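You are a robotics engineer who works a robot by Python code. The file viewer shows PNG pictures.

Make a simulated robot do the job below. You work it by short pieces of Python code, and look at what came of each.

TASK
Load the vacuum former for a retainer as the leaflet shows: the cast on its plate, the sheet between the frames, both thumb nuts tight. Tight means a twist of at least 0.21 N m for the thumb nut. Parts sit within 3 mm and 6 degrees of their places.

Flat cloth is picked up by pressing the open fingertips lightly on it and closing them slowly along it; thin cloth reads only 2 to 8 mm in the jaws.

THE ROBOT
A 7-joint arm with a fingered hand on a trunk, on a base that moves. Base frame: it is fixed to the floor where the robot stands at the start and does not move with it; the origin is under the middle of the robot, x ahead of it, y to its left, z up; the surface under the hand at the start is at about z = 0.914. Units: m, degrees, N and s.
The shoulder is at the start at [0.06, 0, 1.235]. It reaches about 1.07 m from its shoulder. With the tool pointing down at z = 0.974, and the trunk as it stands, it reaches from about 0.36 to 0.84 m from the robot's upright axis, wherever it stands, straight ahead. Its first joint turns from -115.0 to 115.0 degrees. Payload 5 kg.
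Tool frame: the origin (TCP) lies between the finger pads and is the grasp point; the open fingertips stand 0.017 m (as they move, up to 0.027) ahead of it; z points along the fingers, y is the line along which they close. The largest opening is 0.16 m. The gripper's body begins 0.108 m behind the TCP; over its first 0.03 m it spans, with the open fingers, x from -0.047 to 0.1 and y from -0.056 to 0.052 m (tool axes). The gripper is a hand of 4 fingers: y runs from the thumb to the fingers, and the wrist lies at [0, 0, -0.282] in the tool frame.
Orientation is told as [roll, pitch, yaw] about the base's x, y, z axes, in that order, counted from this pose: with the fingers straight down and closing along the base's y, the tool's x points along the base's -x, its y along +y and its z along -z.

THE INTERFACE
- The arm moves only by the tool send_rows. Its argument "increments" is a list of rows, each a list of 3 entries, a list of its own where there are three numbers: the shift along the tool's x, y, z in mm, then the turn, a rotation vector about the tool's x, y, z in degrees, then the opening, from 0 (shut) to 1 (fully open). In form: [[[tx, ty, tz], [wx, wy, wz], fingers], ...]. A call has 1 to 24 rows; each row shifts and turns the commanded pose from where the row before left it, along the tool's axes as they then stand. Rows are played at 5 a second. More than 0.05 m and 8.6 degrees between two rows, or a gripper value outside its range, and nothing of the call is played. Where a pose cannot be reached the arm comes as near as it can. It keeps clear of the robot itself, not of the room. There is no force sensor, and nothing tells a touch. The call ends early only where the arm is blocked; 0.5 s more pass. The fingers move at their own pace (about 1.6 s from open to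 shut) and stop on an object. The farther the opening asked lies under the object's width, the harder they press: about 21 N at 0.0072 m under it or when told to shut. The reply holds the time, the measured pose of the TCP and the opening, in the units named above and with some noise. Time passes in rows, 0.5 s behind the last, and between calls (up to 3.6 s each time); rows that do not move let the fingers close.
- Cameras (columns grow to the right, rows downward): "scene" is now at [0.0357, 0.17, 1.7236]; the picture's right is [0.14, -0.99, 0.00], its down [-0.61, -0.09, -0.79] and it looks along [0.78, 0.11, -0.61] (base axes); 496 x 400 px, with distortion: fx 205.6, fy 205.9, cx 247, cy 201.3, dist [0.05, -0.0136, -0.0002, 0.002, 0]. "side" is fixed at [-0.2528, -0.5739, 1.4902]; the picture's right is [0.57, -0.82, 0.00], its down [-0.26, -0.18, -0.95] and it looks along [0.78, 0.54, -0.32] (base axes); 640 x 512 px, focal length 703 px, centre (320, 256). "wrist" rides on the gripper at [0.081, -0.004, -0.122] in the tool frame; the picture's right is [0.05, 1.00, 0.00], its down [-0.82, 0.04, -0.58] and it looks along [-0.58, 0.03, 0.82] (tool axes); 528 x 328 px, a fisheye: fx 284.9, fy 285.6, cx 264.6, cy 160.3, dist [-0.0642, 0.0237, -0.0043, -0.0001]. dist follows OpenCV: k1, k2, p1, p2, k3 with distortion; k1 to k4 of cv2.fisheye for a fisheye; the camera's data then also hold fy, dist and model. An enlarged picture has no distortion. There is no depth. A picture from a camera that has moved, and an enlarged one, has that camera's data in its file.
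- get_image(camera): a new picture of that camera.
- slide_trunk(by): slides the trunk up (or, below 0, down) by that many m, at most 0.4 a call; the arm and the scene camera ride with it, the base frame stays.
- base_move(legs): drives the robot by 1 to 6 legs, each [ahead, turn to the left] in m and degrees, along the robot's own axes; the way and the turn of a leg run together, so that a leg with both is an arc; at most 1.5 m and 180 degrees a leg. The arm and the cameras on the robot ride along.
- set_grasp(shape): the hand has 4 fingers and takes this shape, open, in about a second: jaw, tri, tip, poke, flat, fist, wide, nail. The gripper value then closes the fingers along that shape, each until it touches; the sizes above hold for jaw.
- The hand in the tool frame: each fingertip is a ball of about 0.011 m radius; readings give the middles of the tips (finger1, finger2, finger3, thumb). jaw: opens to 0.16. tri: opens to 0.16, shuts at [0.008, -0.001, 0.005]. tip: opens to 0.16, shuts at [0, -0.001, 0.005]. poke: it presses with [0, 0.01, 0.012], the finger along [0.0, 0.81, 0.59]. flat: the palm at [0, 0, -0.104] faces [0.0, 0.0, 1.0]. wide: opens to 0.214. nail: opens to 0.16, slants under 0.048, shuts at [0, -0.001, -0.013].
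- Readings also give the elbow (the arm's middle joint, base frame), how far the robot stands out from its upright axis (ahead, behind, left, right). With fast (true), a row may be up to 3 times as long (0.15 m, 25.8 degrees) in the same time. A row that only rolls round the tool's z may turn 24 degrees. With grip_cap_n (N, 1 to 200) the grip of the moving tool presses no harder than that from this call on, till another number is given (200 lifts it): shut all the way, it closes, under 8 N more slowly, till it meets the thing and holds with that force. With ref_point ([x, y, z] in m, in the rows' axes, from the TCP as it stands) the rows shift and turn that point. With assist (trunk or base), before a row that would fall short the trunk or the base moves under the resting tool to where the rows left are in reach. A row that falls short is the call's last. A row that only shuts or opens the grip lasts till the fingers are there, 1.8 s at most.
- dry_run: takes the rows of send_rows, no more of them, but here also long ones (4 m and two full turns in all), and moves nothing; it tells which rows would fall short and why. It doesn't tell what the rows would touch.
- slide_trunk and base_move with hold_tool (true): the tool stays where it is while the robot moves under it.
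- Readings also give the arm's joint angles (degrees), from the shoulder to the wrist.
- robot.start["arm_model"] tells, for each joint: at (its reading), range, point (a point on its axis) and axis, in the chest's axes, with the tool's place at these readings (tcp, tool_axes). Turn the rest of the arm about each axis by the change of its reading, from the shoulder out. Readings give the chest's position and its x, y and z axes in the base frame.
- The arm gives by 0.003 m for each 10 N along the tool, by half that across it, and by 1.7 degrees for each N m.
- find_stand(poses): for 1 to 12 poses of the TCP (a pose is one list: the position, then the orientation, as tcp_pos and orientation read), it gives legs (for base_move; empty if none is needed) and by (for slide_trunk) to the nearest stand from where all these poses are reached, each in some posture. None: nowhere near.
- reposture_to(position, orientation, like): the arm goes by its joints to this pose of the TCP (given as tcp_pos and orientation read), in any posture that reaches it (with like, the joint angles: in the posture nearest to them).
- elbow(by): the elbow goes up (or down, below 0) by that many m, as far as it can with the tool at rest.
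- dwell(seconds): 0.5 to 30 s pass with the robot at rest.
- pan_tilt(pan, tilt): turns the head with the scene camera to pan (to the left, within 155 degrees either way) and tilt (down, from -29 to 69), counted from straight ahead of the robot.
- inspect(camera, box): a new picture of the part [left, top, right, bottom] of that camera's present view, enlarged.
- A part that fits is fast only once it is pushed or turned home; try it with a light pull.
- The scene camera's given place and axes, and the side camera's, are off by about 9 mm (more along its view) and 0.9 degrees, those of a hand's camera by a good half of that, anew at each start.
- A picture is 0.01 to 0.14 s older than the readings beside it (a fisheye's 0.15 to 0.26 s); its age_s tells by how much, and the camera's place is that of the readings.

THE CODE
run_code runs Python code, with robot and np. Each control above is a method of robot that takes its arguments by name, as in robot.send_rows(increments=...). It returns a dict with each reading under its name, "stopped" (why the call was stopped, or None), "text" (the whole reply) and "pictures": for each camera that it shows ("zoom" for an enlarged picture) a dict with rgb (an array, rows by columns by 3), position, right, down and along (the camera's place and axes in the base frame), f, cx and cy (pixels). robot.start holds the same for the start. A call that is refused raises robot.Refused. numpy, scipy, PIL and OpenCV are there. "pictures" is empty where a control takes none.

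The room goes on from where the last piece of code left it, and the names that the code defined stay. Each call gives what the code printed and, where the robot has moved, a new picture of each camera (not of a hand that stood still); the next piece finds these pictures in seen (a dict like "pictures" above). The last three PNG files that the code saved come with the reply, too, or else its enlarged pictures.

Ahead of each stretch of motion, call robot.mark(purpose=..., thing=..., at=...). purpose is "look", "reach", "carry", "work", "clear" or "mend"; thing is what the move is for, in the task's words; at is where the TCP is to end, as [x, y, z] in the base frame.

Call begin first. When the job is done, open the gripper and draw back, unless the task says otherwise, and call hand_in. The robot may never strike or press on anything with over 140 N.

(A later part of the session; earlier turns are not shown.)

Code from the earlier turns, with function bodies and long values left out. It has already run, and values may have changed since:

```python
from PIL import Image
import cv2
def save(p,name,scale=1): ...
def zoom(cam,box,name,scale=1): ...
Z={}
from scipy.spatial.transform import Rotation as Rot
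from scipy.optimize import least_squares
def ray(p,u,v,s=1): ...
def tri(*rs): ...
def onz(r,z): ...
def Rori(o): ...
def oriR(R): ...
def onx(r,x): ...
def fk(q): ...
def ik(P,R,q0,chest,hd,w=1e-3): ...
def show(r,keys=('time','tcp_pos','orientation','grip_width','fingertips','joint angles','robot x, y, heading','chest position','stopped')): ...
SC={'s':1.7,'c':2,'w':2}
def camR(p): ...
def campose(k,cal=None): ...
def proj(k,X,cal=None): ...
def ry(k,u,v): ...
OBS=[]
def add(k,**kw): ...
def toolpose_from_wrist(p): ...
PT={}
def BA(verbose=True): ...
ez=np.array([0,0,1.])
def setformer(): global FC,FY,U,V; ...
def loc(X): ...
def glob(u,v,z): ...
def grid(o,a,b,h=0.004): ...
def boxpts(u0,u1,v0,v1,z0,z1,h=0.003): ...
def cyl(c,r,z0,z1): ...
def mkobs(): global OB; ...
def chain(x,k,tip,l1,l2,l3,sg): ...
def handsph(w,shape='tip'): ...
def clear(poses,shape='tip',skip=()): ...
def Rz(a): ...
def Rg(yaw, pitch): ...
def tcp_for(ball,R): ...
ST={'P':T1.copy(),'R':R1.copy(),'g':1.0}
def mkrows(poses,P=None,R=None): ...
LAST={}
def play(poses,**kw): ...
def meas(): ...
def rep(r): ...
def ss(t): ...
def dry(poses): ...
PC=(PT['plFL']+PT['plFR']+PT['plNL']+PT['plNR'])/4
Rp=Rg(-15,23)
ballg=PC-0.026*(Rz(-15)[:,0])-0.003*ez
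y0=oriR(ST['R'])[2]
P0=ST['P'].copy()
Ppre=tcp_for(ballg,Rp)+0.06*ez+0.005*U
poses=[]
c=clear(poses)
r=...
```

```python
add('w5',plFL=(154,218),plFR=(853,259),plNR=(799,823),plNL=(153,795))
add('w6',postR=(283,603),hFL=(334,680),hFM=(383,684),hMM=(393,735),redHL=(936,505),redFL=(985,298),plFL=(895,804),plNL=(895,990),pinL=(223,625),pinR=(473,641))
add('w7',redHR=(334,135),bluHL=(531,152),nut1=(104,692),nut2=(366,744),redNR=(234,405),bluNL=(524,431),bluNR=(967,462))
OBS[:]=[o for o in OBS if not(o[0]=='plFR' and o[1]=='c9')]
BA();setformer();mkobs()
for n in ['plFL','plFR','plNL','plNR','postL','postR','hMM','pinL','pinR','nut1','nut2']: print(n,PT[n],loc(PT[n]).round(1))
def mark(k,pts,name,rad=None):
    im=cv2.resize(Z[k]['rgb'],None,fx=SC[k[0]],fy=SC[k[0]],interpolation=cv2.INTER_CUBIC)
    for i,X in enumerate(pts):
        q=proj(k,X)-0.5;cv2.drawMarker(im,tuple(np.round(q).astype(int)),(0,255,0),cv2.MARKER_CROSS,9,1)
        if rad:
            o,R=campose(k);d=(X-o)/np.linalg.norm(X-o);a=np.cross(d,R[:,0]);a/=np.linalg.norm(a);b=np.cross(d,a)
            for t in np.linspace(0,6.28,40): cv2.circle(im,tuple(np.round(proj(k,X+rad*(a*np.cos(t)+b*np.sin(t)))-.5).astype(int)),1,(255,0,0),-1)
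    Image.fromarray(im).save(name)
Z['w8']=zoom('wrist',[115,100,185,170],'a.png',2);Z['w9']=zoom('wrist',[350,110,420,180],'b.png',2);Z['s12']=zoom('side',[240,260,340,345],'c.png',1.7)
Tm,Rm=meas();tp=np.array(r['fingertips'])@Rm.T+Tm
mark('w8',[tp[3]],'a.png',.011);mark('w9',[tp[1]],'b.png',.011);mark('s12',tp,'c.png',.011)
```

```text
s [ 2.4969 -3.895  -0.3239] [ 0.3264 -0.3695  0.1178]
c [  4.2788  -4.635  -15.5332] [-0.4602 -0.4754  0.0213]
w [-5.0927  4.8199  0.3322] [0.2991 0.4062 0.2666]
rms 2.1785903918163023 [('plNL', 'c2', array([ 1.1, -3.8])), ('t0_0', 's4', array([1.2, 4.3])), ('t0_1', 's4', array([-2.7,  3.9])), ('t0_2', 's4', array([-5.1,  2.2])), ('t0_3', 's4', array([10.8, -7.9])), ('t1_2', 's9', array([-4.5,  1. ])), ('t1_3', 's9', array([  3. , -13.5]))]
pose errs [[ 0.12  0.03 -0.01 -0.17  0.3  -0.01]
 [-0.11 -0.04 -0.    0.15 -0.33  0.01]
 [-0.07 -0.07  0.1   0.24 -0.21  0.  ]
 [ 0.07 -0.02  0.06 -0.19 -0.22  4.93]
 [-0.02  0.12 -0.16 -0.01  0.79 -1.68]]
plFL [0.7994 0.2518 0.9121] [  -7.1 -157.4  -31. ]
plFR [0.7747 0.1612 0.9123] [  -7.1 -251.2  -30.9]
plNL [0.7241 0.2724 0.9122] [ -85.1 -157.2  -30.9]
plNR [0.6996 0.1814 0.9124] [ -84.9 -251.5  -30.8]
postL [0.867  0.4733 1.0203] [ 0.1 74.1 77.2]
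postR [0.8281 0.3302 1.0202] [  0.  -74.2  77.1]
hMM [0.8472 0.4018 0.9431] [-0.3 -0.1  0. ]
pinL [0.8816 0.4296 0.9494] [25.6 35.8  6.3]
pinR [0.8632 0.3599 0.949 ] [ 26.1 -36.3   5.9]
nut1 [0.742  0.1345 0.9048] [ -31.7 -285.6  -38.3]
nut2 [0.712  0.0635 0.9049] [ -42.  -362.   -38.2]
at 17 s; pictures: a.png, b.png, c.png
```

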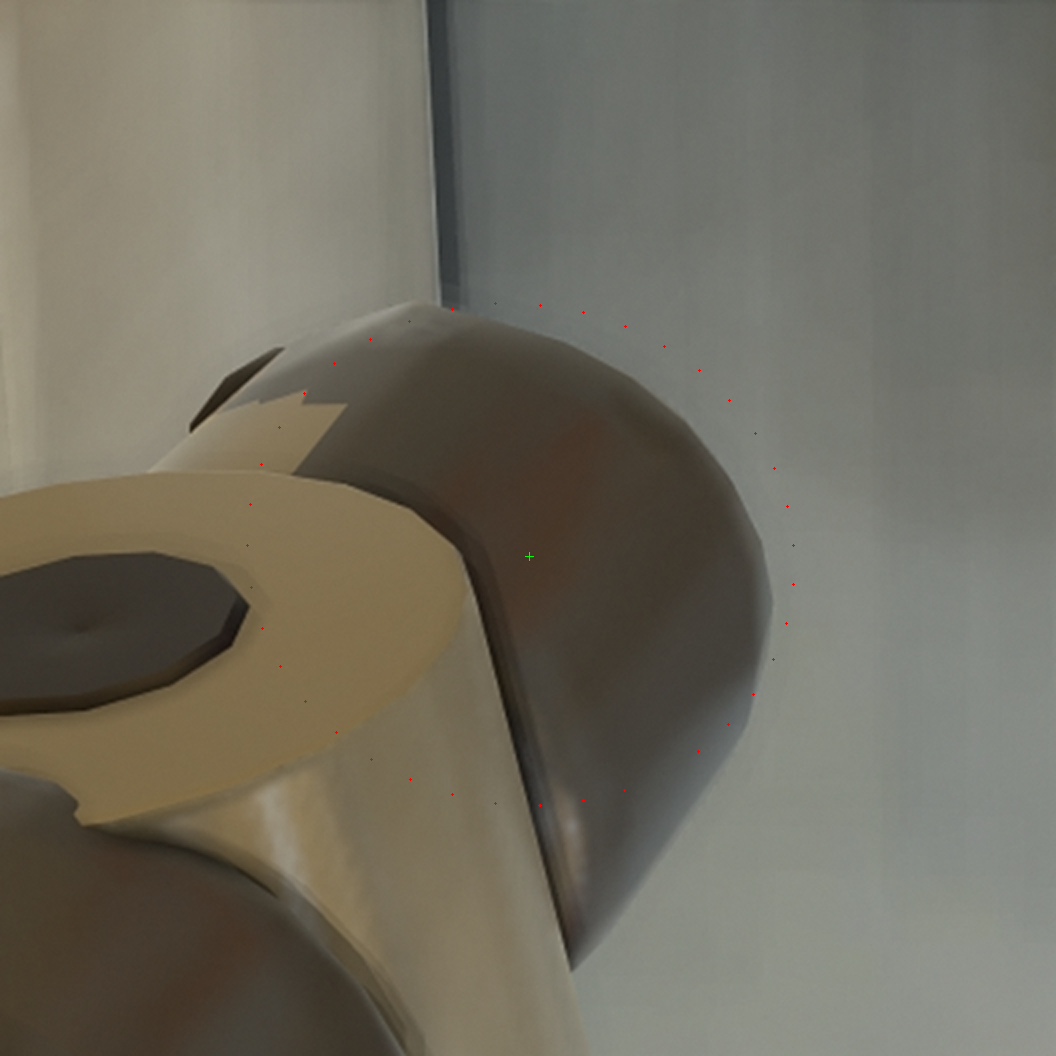

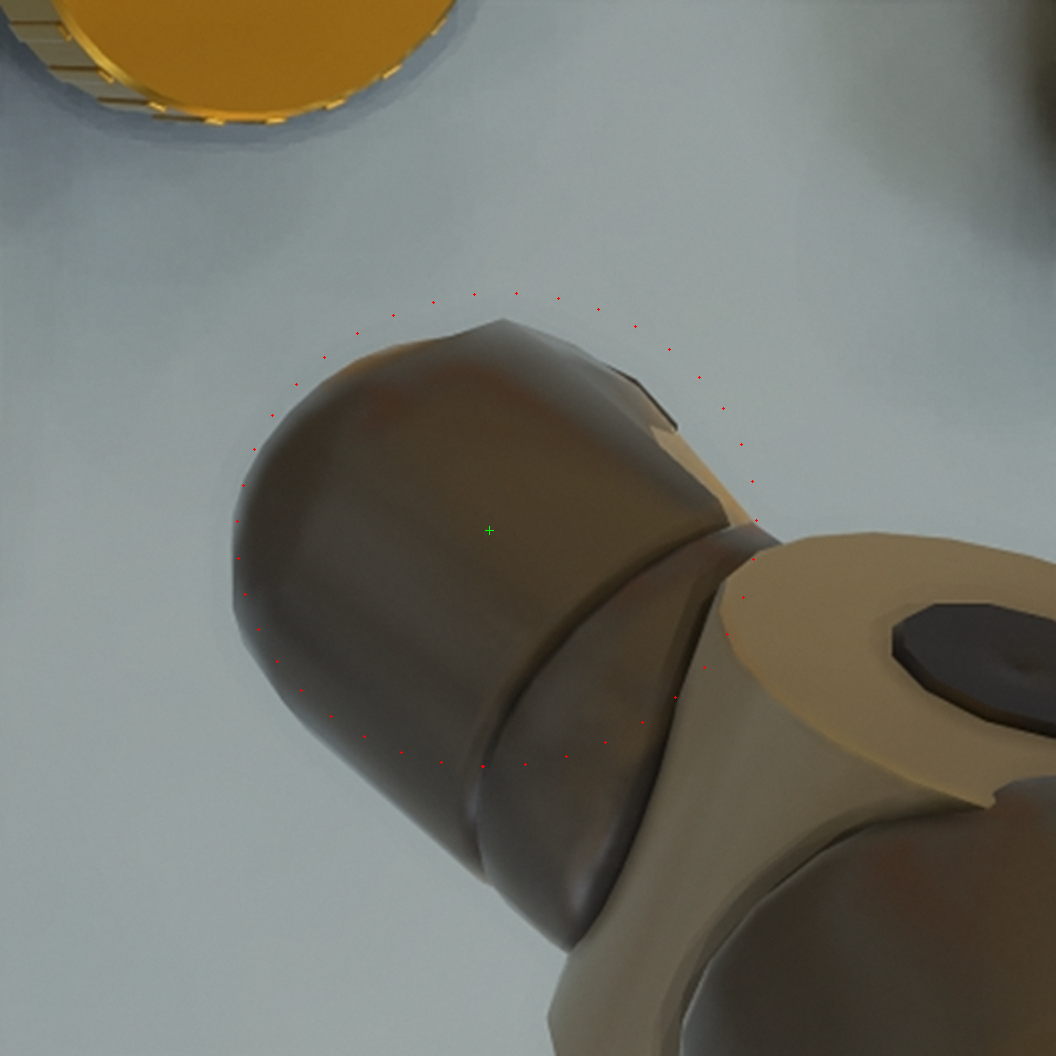

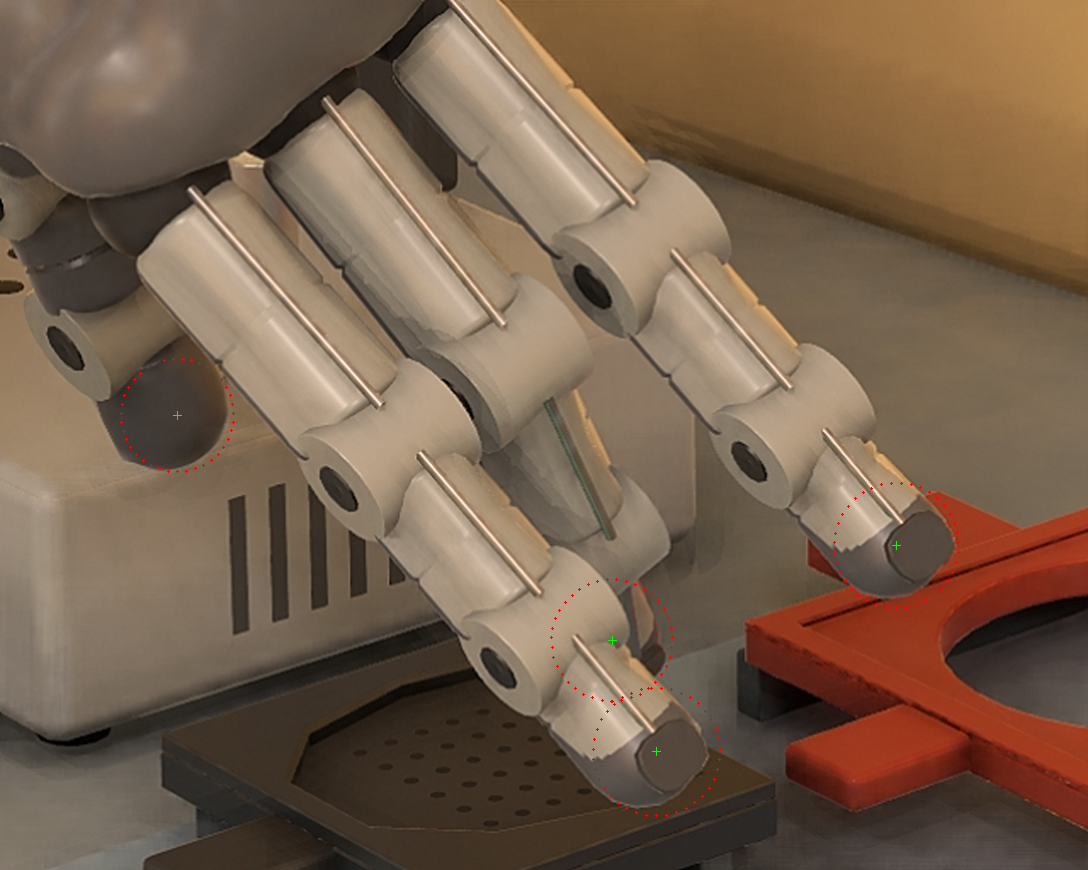

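```python
def offs():
    P,R=meas();return P-ST['P'],R@ST['R'].T
def line(P1,R1,w1,n,P0=None,R0=None,w0=None,ease=True):
    P0=ST['P'] if P0 is None else P0;R0=ST['R'] if R0 is None else R0;w0=ST['g']*.16 if w0 is None else w0
    rv=Rot.from_matrix(R1@R0.T).as_rotvec();out=[]
    for i in range(1,n+1):
        t=ss(i/n) if ease else i/n;out.append((P0+(P1-P0)*t,Rot.from_rotvec(rv*t).as_matrix()@R0,w0+(w1-w0)*t))
    return out
def fitrigid(k_obs,model,P,R):
    # k_obs: list of (picture, model point name, u, v); returns the part's pose
    def f(x):
        Rx=Rot.from_rotvec(x[3:]).as_matrix()@R
        return np.concatenate([proj(k,P+x[:3]+Rx@np.array(model[n])/1000)-[u,v] for k,n,u,v in k_obs])
    s=least_squares(f,np.zeros(6),x_scale=.001);return P+s.x[:3],Rot.from_rotvec(s.x[3:]).as_matrix()@R,np.abs(s.fun).max()
PLATE={'FL':(39,47,0),'FR':(39,-47,0),'NR':(-39,-47,0),'NL':(-39,47,0)}
Pp,Rpl,e=fitrigid([('w5','FL',154,218),('w5','FR',853,259),('w5','NR',799,823),('w5','NL',153,795)],PLATE,PC,Rz(-15))
PC=(PT['plFL']+PT['plFR']+PT['plNL']+PT['plNR'])/4
print(Pp,Rot.from_matrix(Rpl).as_euler('xyz',degrees=True),e,PC)
yawp=Rot.from_matrix(Rpl).as_euler('xyz',degrees=True)[2]
BALL=np.array([0,-0.001,0.006])
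Rp=Rg(yawp,23);ballg=PC-0.026*Rz(yawp)[:,0]-0.003*ez
dP,dR=offs()
poses=line(tcp_for(ballg,Rp)-dP,dR.T@Rp,0.108,7);print(clear(poses))
r=play(poses);rep(r)
Z['w10']=zoom('wrist',[150,30,380,260],'a.png',2);Z['s13']=zoom('side',[240,295,340,375],'b.png',1.7)
```

```text
[0.7496 0.2167 0.912 ] [  0.2079   0.2549 -15.3721] 0.14814079707156225 [0.7495 0.2167 0.9123]
{'leaflet': (np.float64(24.8), 6, (0, 0, -282)), 'heater': (np.float64(163.2), 0, (0, -66, -19)), 'posts': (np.float64(74.9), 0, (0, -69, 4)), 'former': (np.float64(33.8), 6, (0, -69, -42)), 'sheet': (np.float64(177.6), 0, (-30, 121, -12))}
t 18.7 tcp [0.7202, 0.2222, 0.9151] [0.1, 23.1, 164.9] w 0.1083 q [-7.5, 50.9, -25.9, 116.1, 111.2, 20.7, -20.1] stop None
 tips [-0.0003, 0.0642, 0.0067] [-0.0001, -0.067, 0.0043]  cam-derived minus commanded mm [ 1.61  0.44 -0.05] rot [ 0.19 -0.06  0.18] read-cmd [ 0.6 -0.8 -1.5] chest [0.1088, 0.3776, 1.3035]
at 19 s; pictures: scene, wrist, side, a.png, b.png
```

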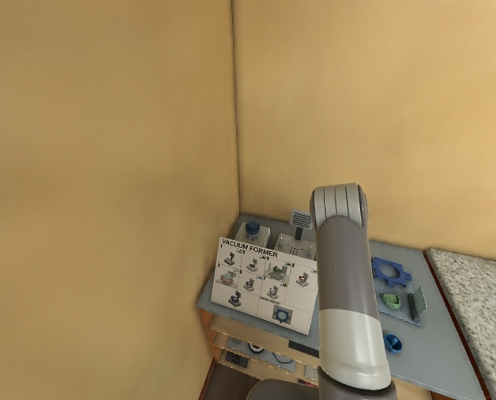

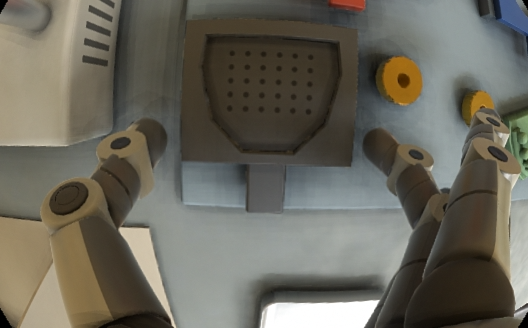

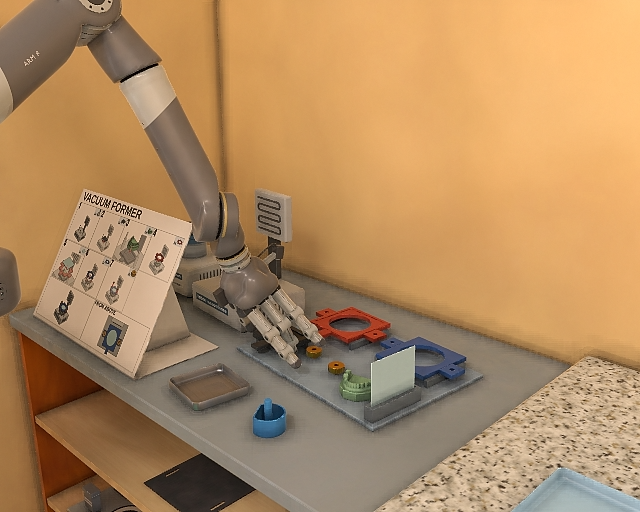

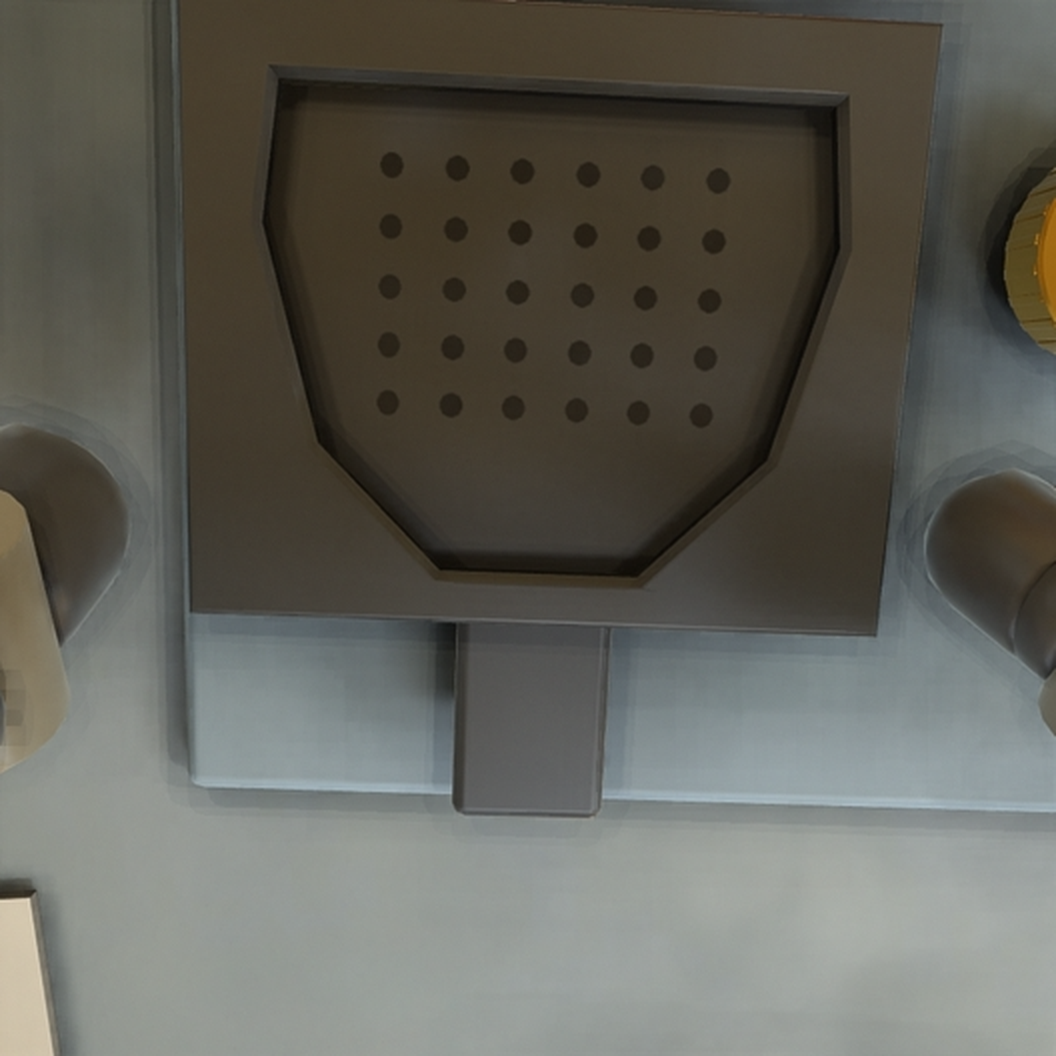

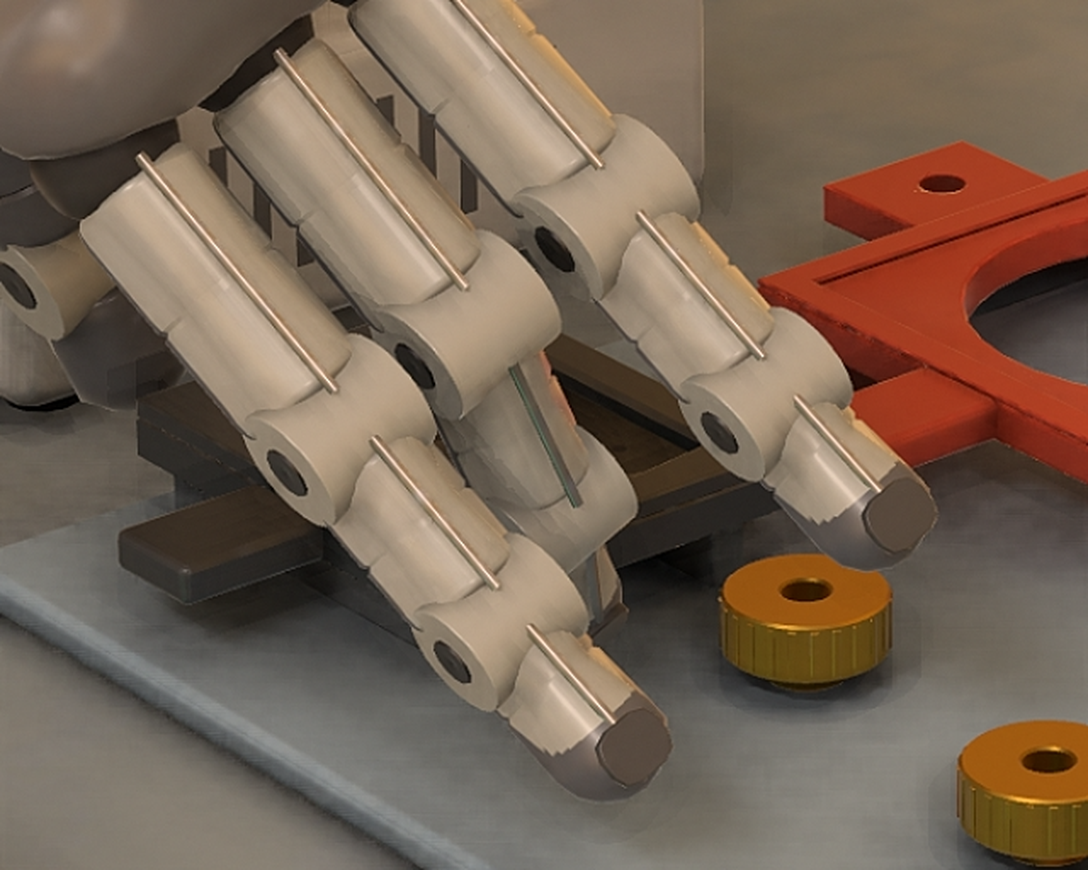

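```python
def blob(k,u,v,rad,dark=True):
    s=SC[k[0]];im=Z[k]['rgb'].astype(float).sum(2);cu,cv=u/s,v/s;rr=rad/s
    yy,xx=np.mgrid[:im.shape[0],:im.shape[1]]+.5
    for _ in range(3):
        d=np.hypot(xx-cu,yy-cv);bg=np.median(im[(d>rr)&(d<rr*1.25)]);m=d<rr
        w=(bg-im[m]) if dark else (im[m]-bg);w=np.clip(w/np.percentile(w,90),0.25,0.75)-.25
        cu,cv=(xx[m]*w).sum()/w.sum(),(yy[m]*w).sum()/w.sum()
    return cu*s,cv*s
def bil(c,n,m): 
    H=cv2.getPerspectiveTransform(np.float32([[0,0],[n-1,0],[0,m-1],[n-1,m-1]]),np.float32(c))
    return {(i,j):cv2.perspectiveTransform(np.float32([[[i,j]]]),H)[0,0] for i in range(n) for j in range(m)}
d5={ij:blob('w5',*p,19) for ij,p in bil([(346,380),(649,397),(339,600),(634,615)],6,5).items()}
d10={ij:blob('w10',*p,20) for ij,p in bil([(392,164),(718,181),(388,402),(701,415)],6,5).items()}
def toplane(k,u,v,P,R,z):
    o,d=ry(k,u,v);o=R.T@(o-P)*1000;d=R.T@d;return o+d*(z-o[2])/d[2]
for ij in [(0,0),(5,0),(0,4),(5,4),(2,2)]: print(ij,toplane('w5',*d5[ij],Pp,Rpl,-4))
REC=[(234,292),(770,322),(771,463),(703,661),(578,775),(383,768),(267,641),(217,431)]
print([toplane('w5',*p,Pp,Rpl,0)[:2].round(1) for p in REC])
for ij in d5: PLATE[ij]=toplane('w5',*d5[ij],Pp,Rpl,-4)
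ob=[('w10',ij,*d10[ij]) for ij in d10]+[('w10','NL',191,610),('w10','NR',876,635),('w10','FR',942,24)]
P2,R2,e=fitrigid(ob,PLATE,Pp,Rpl);print(P2,Rot.from_matrix(R2).as_euler('xyz',degrees=True),e)
Tm,Rm=meas();tp=np.array(r['fingertips'])@Rm.T+Tm
print((tp-P2)@R2*1000)
```

```text
(0, 0) [19.9879 21.2674 -4.    ]
(5, 0) [ 19.9603 -21.1775  -4.    ]
(0, 4) [-10.1906  21.2855  -4.    ]
(5, 4) [-10.2485 -21.1451  -4.    ]
(2, 2) [ 4.8355  4.3875 -4.    ]
[array([30.3, 36.3]), array([ 30.3, -36.4]), array([ 11.8, -38.3]), array([-16.1, -31. ]), array([-33.3, -14.1]), array([-33.6,  14.1]), array([-16.2,  31.1]), array([12.1, 38.4])]
[0.748  0.2176 0.9129] [ -0.2917   0.1607 -15.0434] 0.9159617431164406
[[  -5.2437 -124.1236   26.8655]
 [ -25.1721  -65.561    -2.9017]
 [ -58.898  -121.0014   -0.2054]
 [ -25.6632   65.63     -0.09  ]]
at 19 s; pictures: none, as the robot has not moved
```

```python
Rn=Rot.from_rotvec(-np.radians(1.1)*R2[:,0]).as_matrix()@ST['R'];Pn=ST['P']-0.0021*ez
play(line(Pn,Rn,0.104,2)+[(Pn,Rn,0.082)])
r=LAST['r'];rep(r)
if 0.088<r['grip_width']<0.096:
    robot.mark(purpose='carry',thing='plate',at=glob(-28,0,20).round(4).tolist())
    r=play(line(Pn+0.03*ez,Rn,0.082,5));rep(r)
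Z['w11']=zoom('wrist',[150,5,385,235],'a.png',2);Z['s14']=zoom('side',[235,280,335,360],'b.png',1.7)
```

```text
t 20.7 tcp [0.7194, 0.2223, 0.9128] [1.1, 23.1, 165.2] w 0.0875 q [-8.3, 51.5, -26.3, 115.9, 112.0, 20.0, -20.1] stop None
 tips [0.0003, 0.0522, 0.0061] [-0.0001, -0.0585, 0.004]  cam-derived minus commanded mm [ 0.67 -0.1   0.1 ] rot [0.43 0.03 0.11] read-cmd [-0.2 -0.7 -1.7] chest [0.1088, 0.3776, 1.3035]
at 21 s; pictures: scene, wrist, side, a.png, b.png
```

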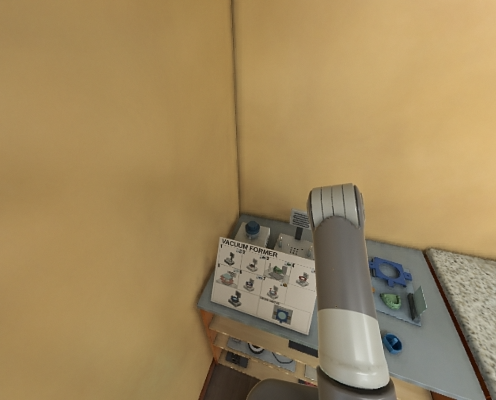

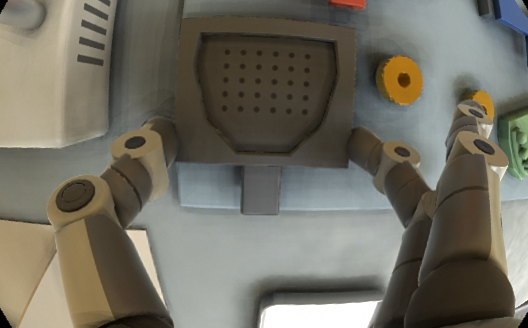

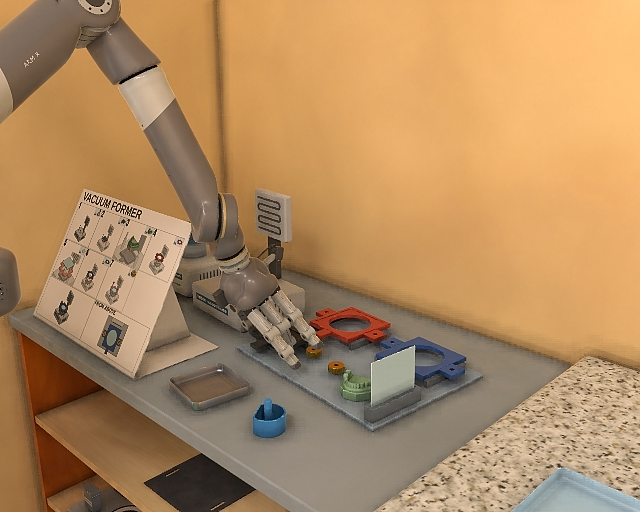

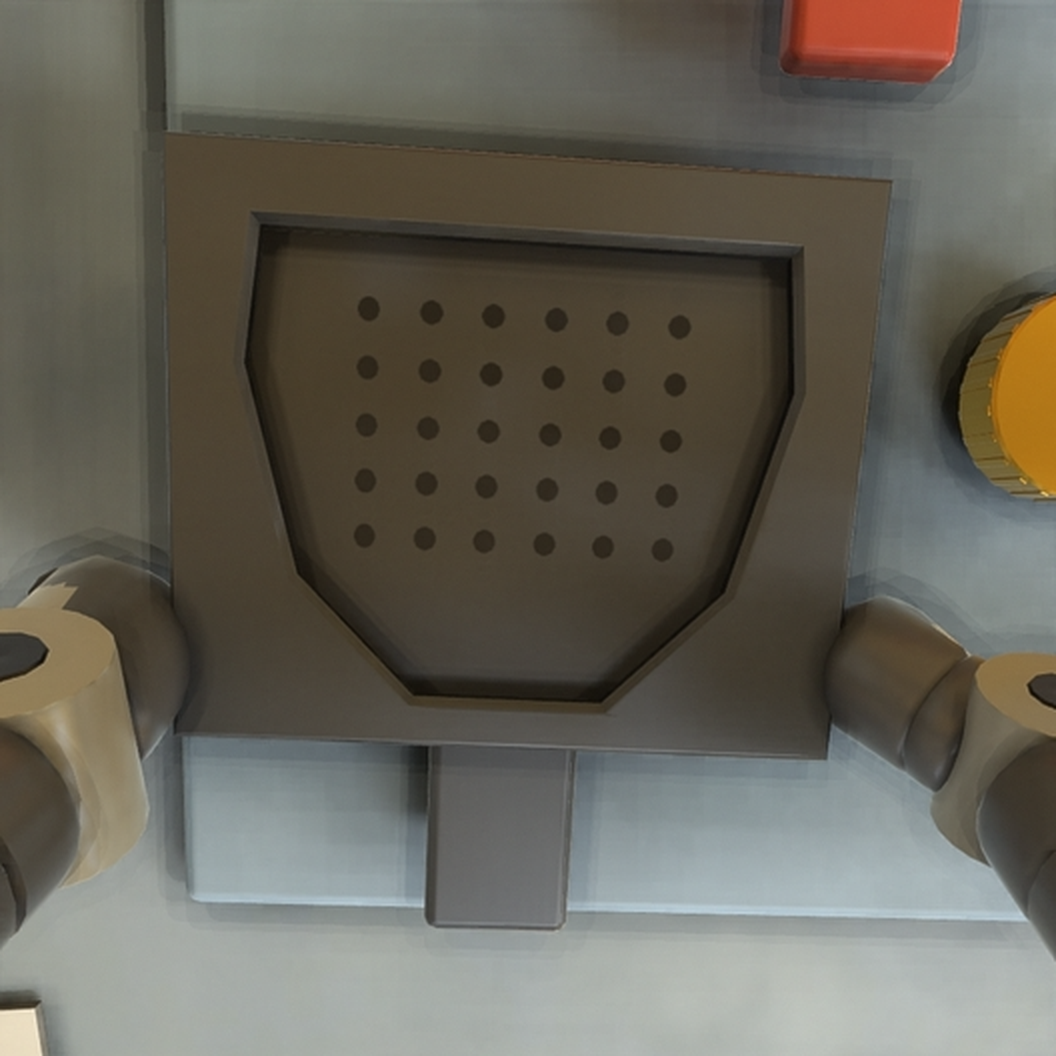

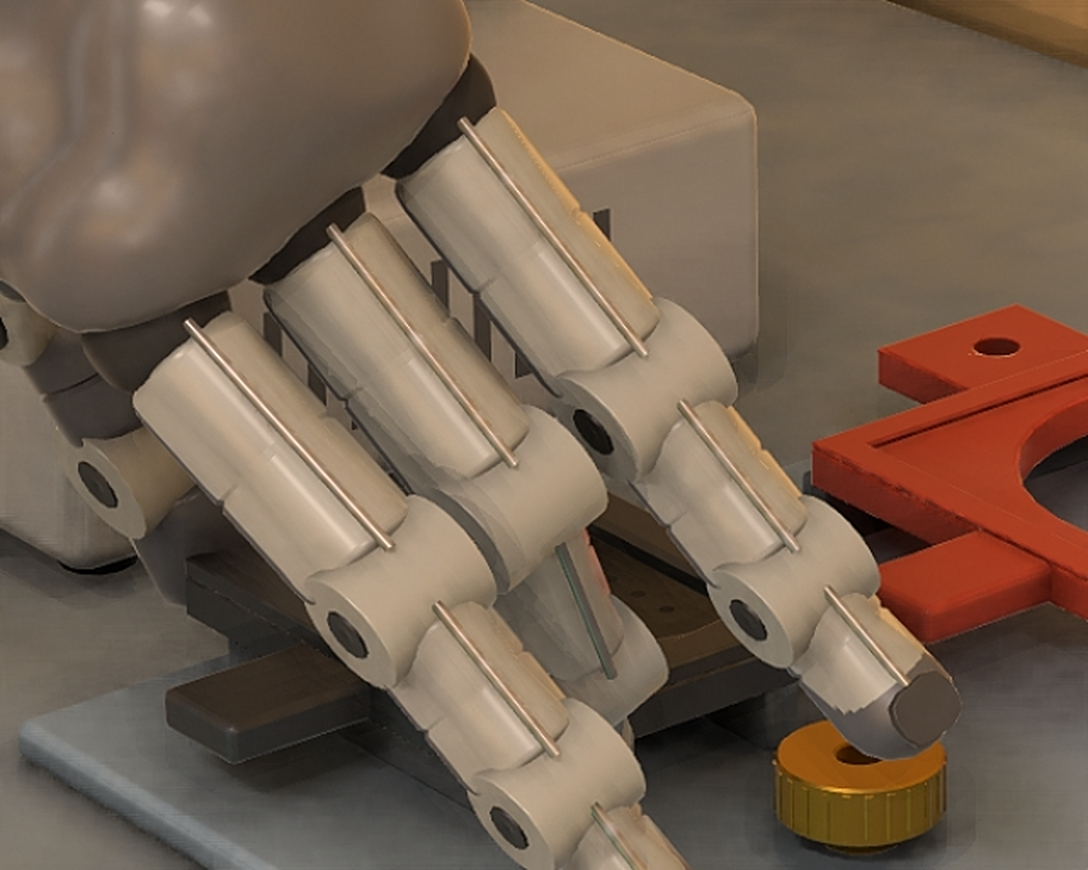

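```python
def plate_pose(k,c4,P,R,extra=(),rad=19):
    d={ij:blob(k,*p,rad) for ij,p in bil(c4,6,5).items()}
    return fitrigid([(k,ij,*d[ij]) for ij in d]+[(k,)+e for e in extra],PLATE,P,R)
P3,R3,e=plate_pose('w11',[(368,308),(679,327),(364,536),(662,550)],P2,R2,[('FL',165,132),('FR',892,181),('NR',826,758),('NL',175,732)])
Tm,Rm=meas();print(P3,Rot.from_matrix(R3).as_euler('xyz',degrees=True),e);print((np.array(r['fingertips'])@Rm.T+Tm-P3)@R3*1000)
INH=(Rm.T@(P3-Tm),Rm.T@R3)
robot.mark(purpose='carry',thing='plate',at=glob(-28,0,20).round(4).tolist())
r=play(line(ST['P']+0.05*ez+0.02*U,ST['R'],0.082,5));rep(r)
Z['w12']=zoom('wrist',[150,5,385,235],'a.png',2);Z['s14']=zoom('side',[235,260,335,340],'b.png',1.7)
```

```text
[0.7476 0.2193 0.9137] [ -0.3085   0.1543 -15.5218] 1.284753665236508
[[   0.1119 -110.7905   14.636 ]
 [ -24.305   -56.1225   -4.0489]
 [ -56.8068 -116.6909   -3.722 ]
 [ -26.0703   54.5828   -3.5227]]
t 22.2 tcp [0.7392, 0.216, 0.9633] [1.2, 23.0, 165.3] w 0.0984 q [-1.6, 43.6, -19.3, 114.4, 85.3, 11.8, 5.6] stop None
 tips [0.0003, 0.0522, 0.0061] [-0.0002, -0.0574, 0.0042]  cam-derived minus commanded mm [ 1.48 -0.1   0.4 ] rot [0.4  0.03 0.24] read-cmd [ 0.3 -1.7 -1.2] chest [0.1083, 0.3785, 1.3025]
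at 22 s; pictures: scene, wrist, side, a.png, b.png
```

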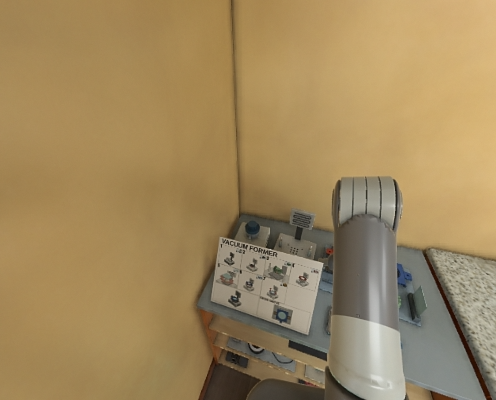

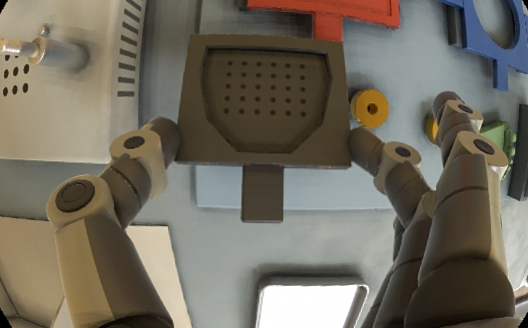

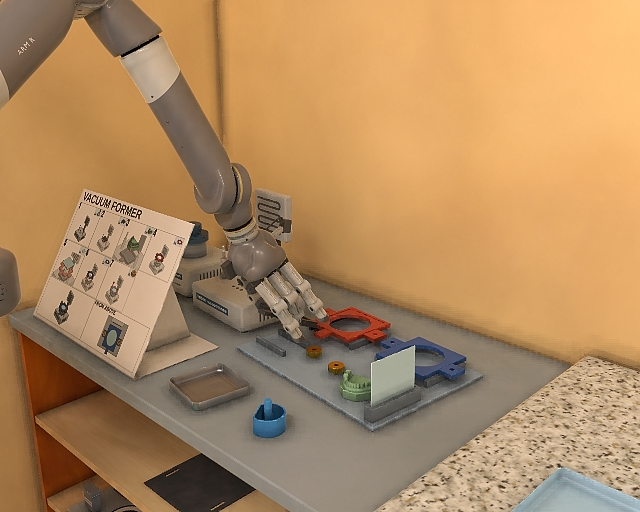

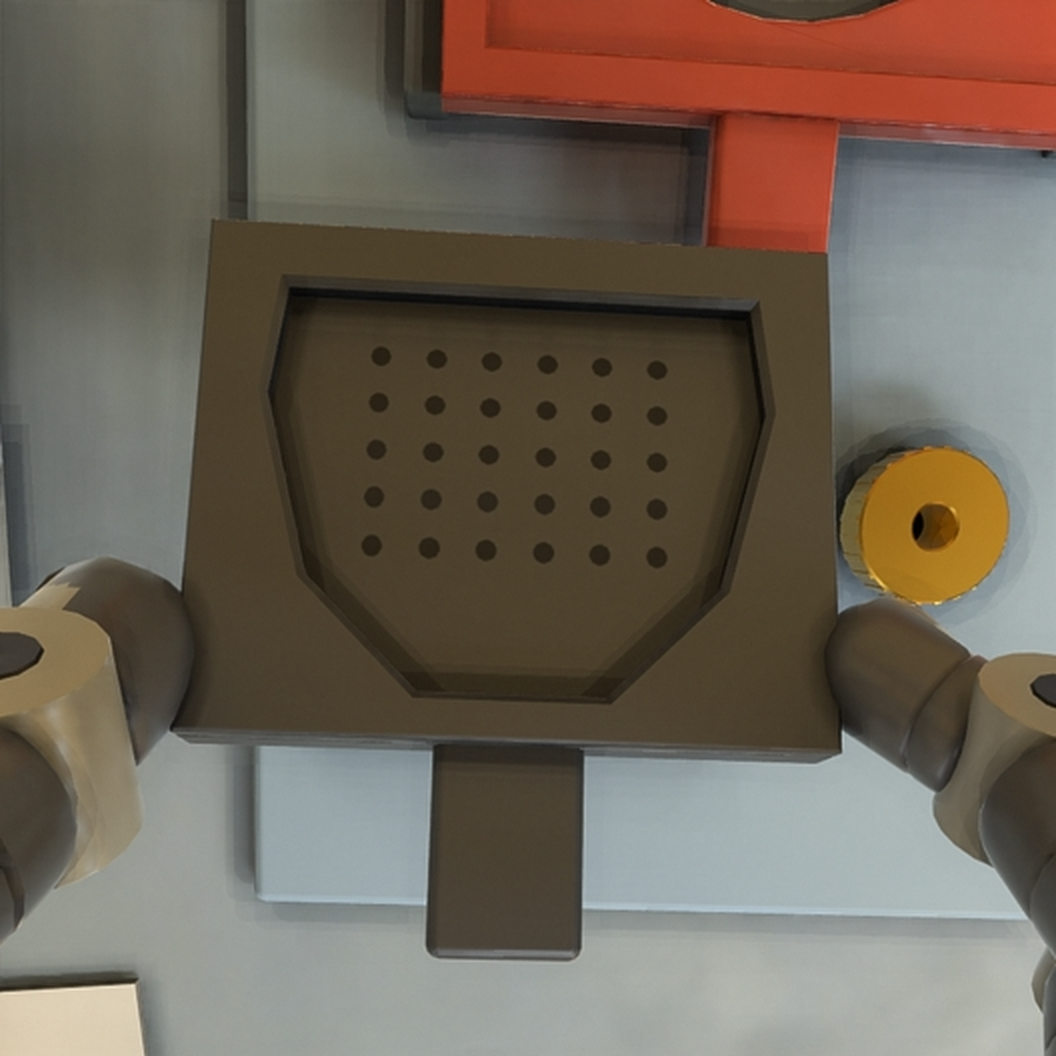

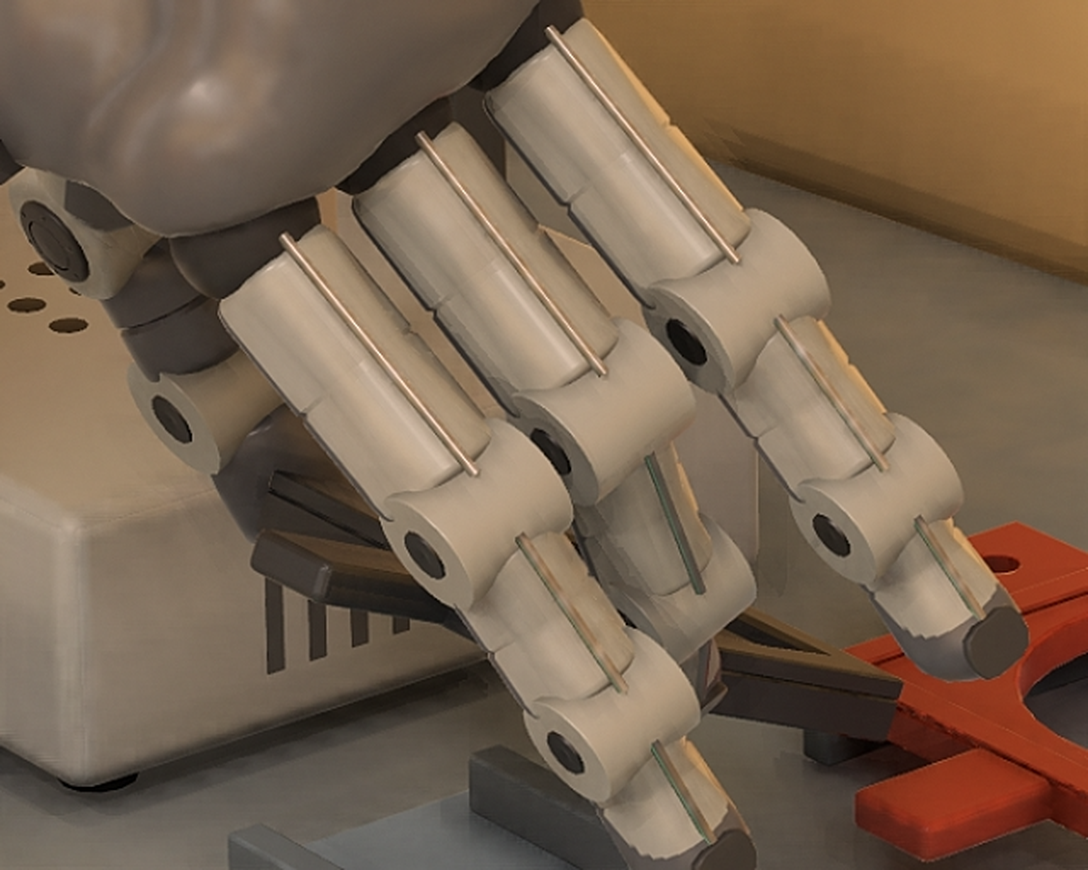

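```python
print(r['text'])
Tm,Rm=meas()
P4,R4,e=plate_pose('w12',[(381,356),(657,370),(371,545),(657,557)],Tm+Rm@INH[0],Rm@INH[1],[('FL',213,220),('FR',828,254),('NR',841,752),('NL',172,729)],17)
print(P4,Rot.from_matrix(R4).as_euler('xyz',degrees=True),e);print((np.array(r['fingertips'])@Rm.T+Tm-P4)@R4*1000)
print([ (P4+R4@np.array(p)/1000).round(4) for p in [(39,47,-12),(39,-47,-12)]])
Z['s15']=zoom('side',[215,225,365,365],'a.png',1.7)
Z['w13']=zoom('wrist',[330,60,528,260],'b.png',2)
```

```text
time: 22.2
tcp_pos: [0.7392, 0.216, 0.9633]
orientation: [1.2, 23.0, 165.3]
grip_width: 0.0984
shape: tip
fingertips: [[0.0296, 0.1008, 0.0017], [0.0003, 0.0522, 0.0061], [-0.0307, 0.0942, 0.0052], [-0.0002, -0.0574, 0.0042]]
joint angles: [-1.6, 43.6, -19.3, 114.4, 85.3, 11.8, 5.6]
elbow: [0.4631, 0.3737, 1.5586]
joints allow a turn about the tool's z of: [170.0, -360.0]
trunk travel left (down, up): [-0.914, 0.076]
robot x, y, heading: [0.112, 0.3765, -0.5]
stands out: [0.676, 0.302, 0.345, 0.345]
chest position: [0.1083, 0.3785, 1.3025]
chest axes: [[1.0, -0.008, -0.0002], [0.008, 1.0, 0.0002], [0.0002, -0.0002, 1.0]]
head pan, tilt: [8.0, 37.7]
[0.7668 0.2139 0.9537] [ -0.5543  21.6339 -15.2251] 2.386883805944933
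[[  -6.9461 -104.1211   20.9519]
 [ -24.4744  -55.6156   -3.1268]
 [ -47.3249  -97.6676  -23.9903]
 [ -25.6987   53.995    -2.9056]]
[array([0.8097, 0.2508, 0.9277]), array([0.7853, 0.16  , 0.9286])]
at 22 s; pictures: a.png, b.png
```

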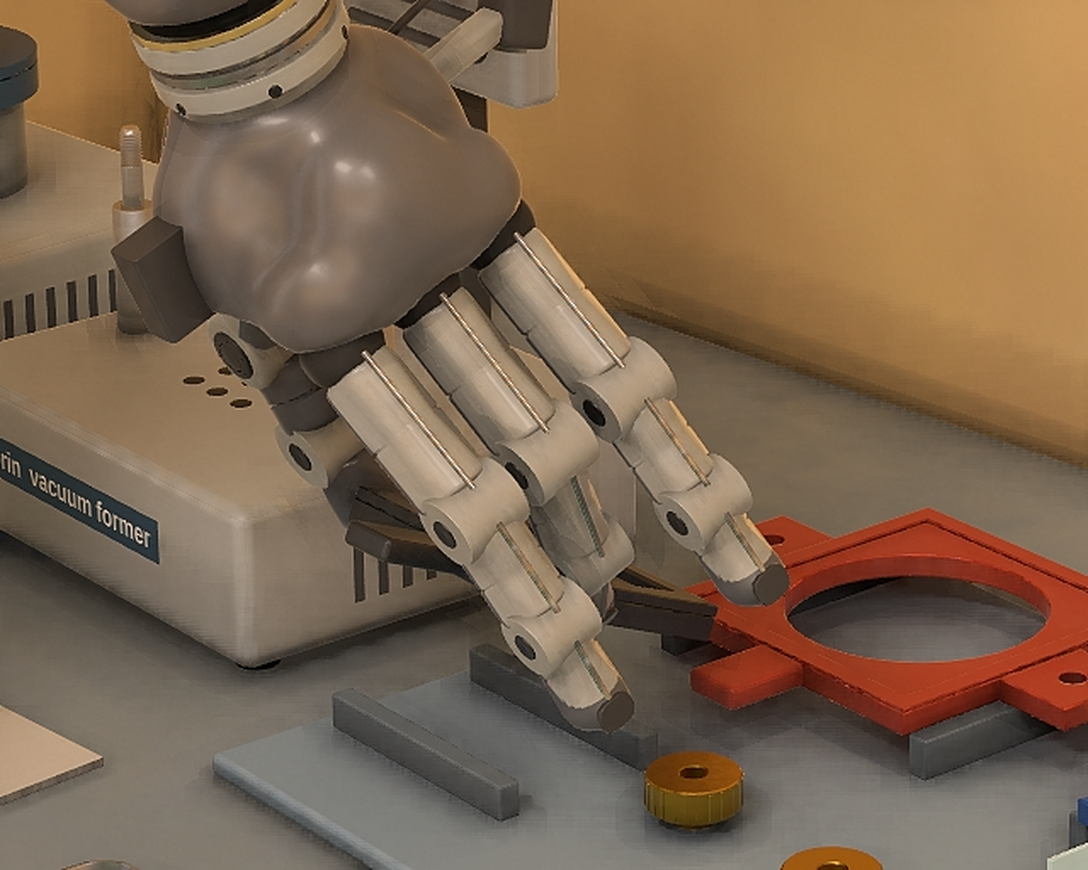

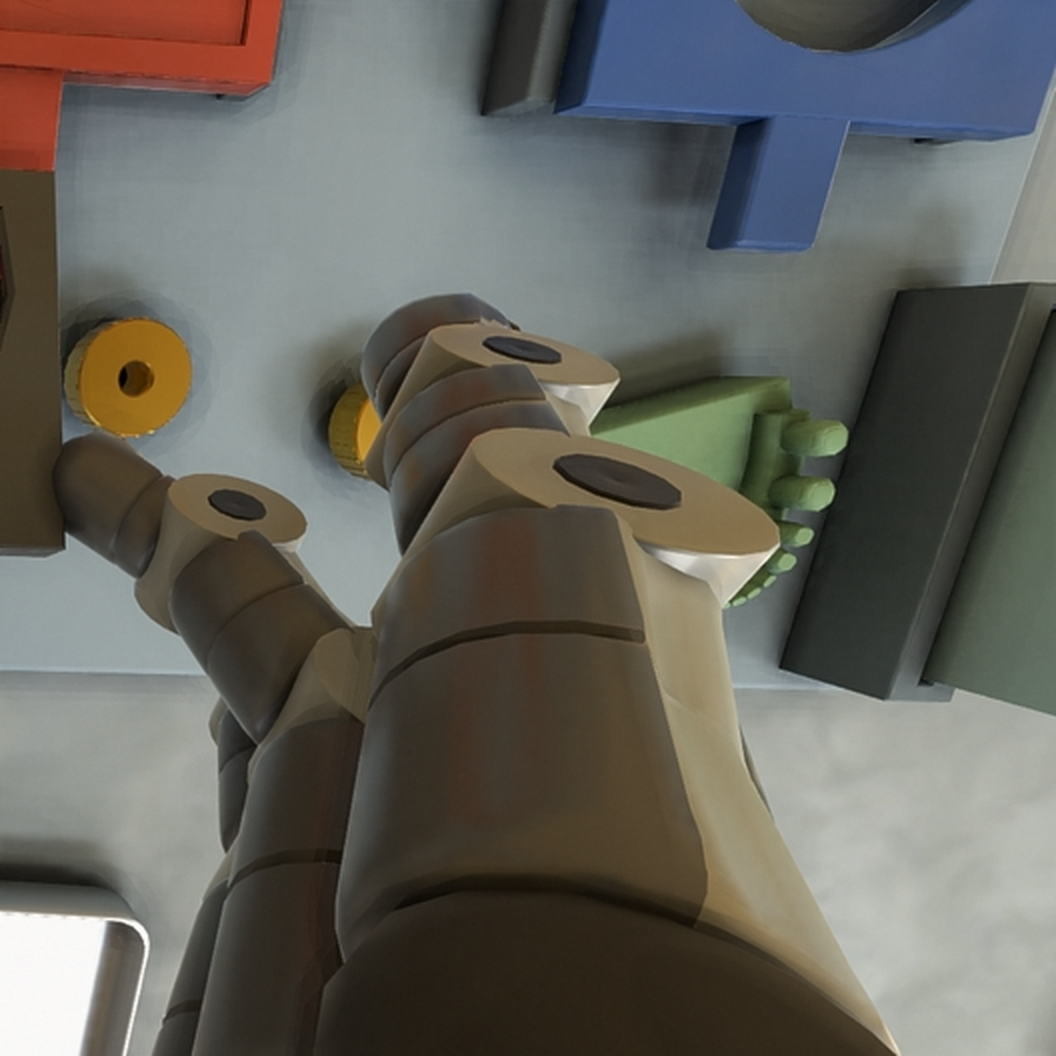

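```python
r=robot.dwell(seconds=1.0);show(r,('time','tcp_pos','grip_width','fingertips'))
Z['w14']=zoom('wrist',[150,5,385,235],'a.png',2)
```

```text
time 23.2
tcp_pos [0.7375, 0.2179, 0.9625]
grip_width 0.0997
fingertips [[0.0293, 0.0997, 0.0032], [0.0003, 0.0522, 0.0061], [-0.0307, 0.0942, 0.0052], [-0.0002, -0.0574, 0.0042]]
at 23 s; pictures: scene, wrist, side, a.png
```

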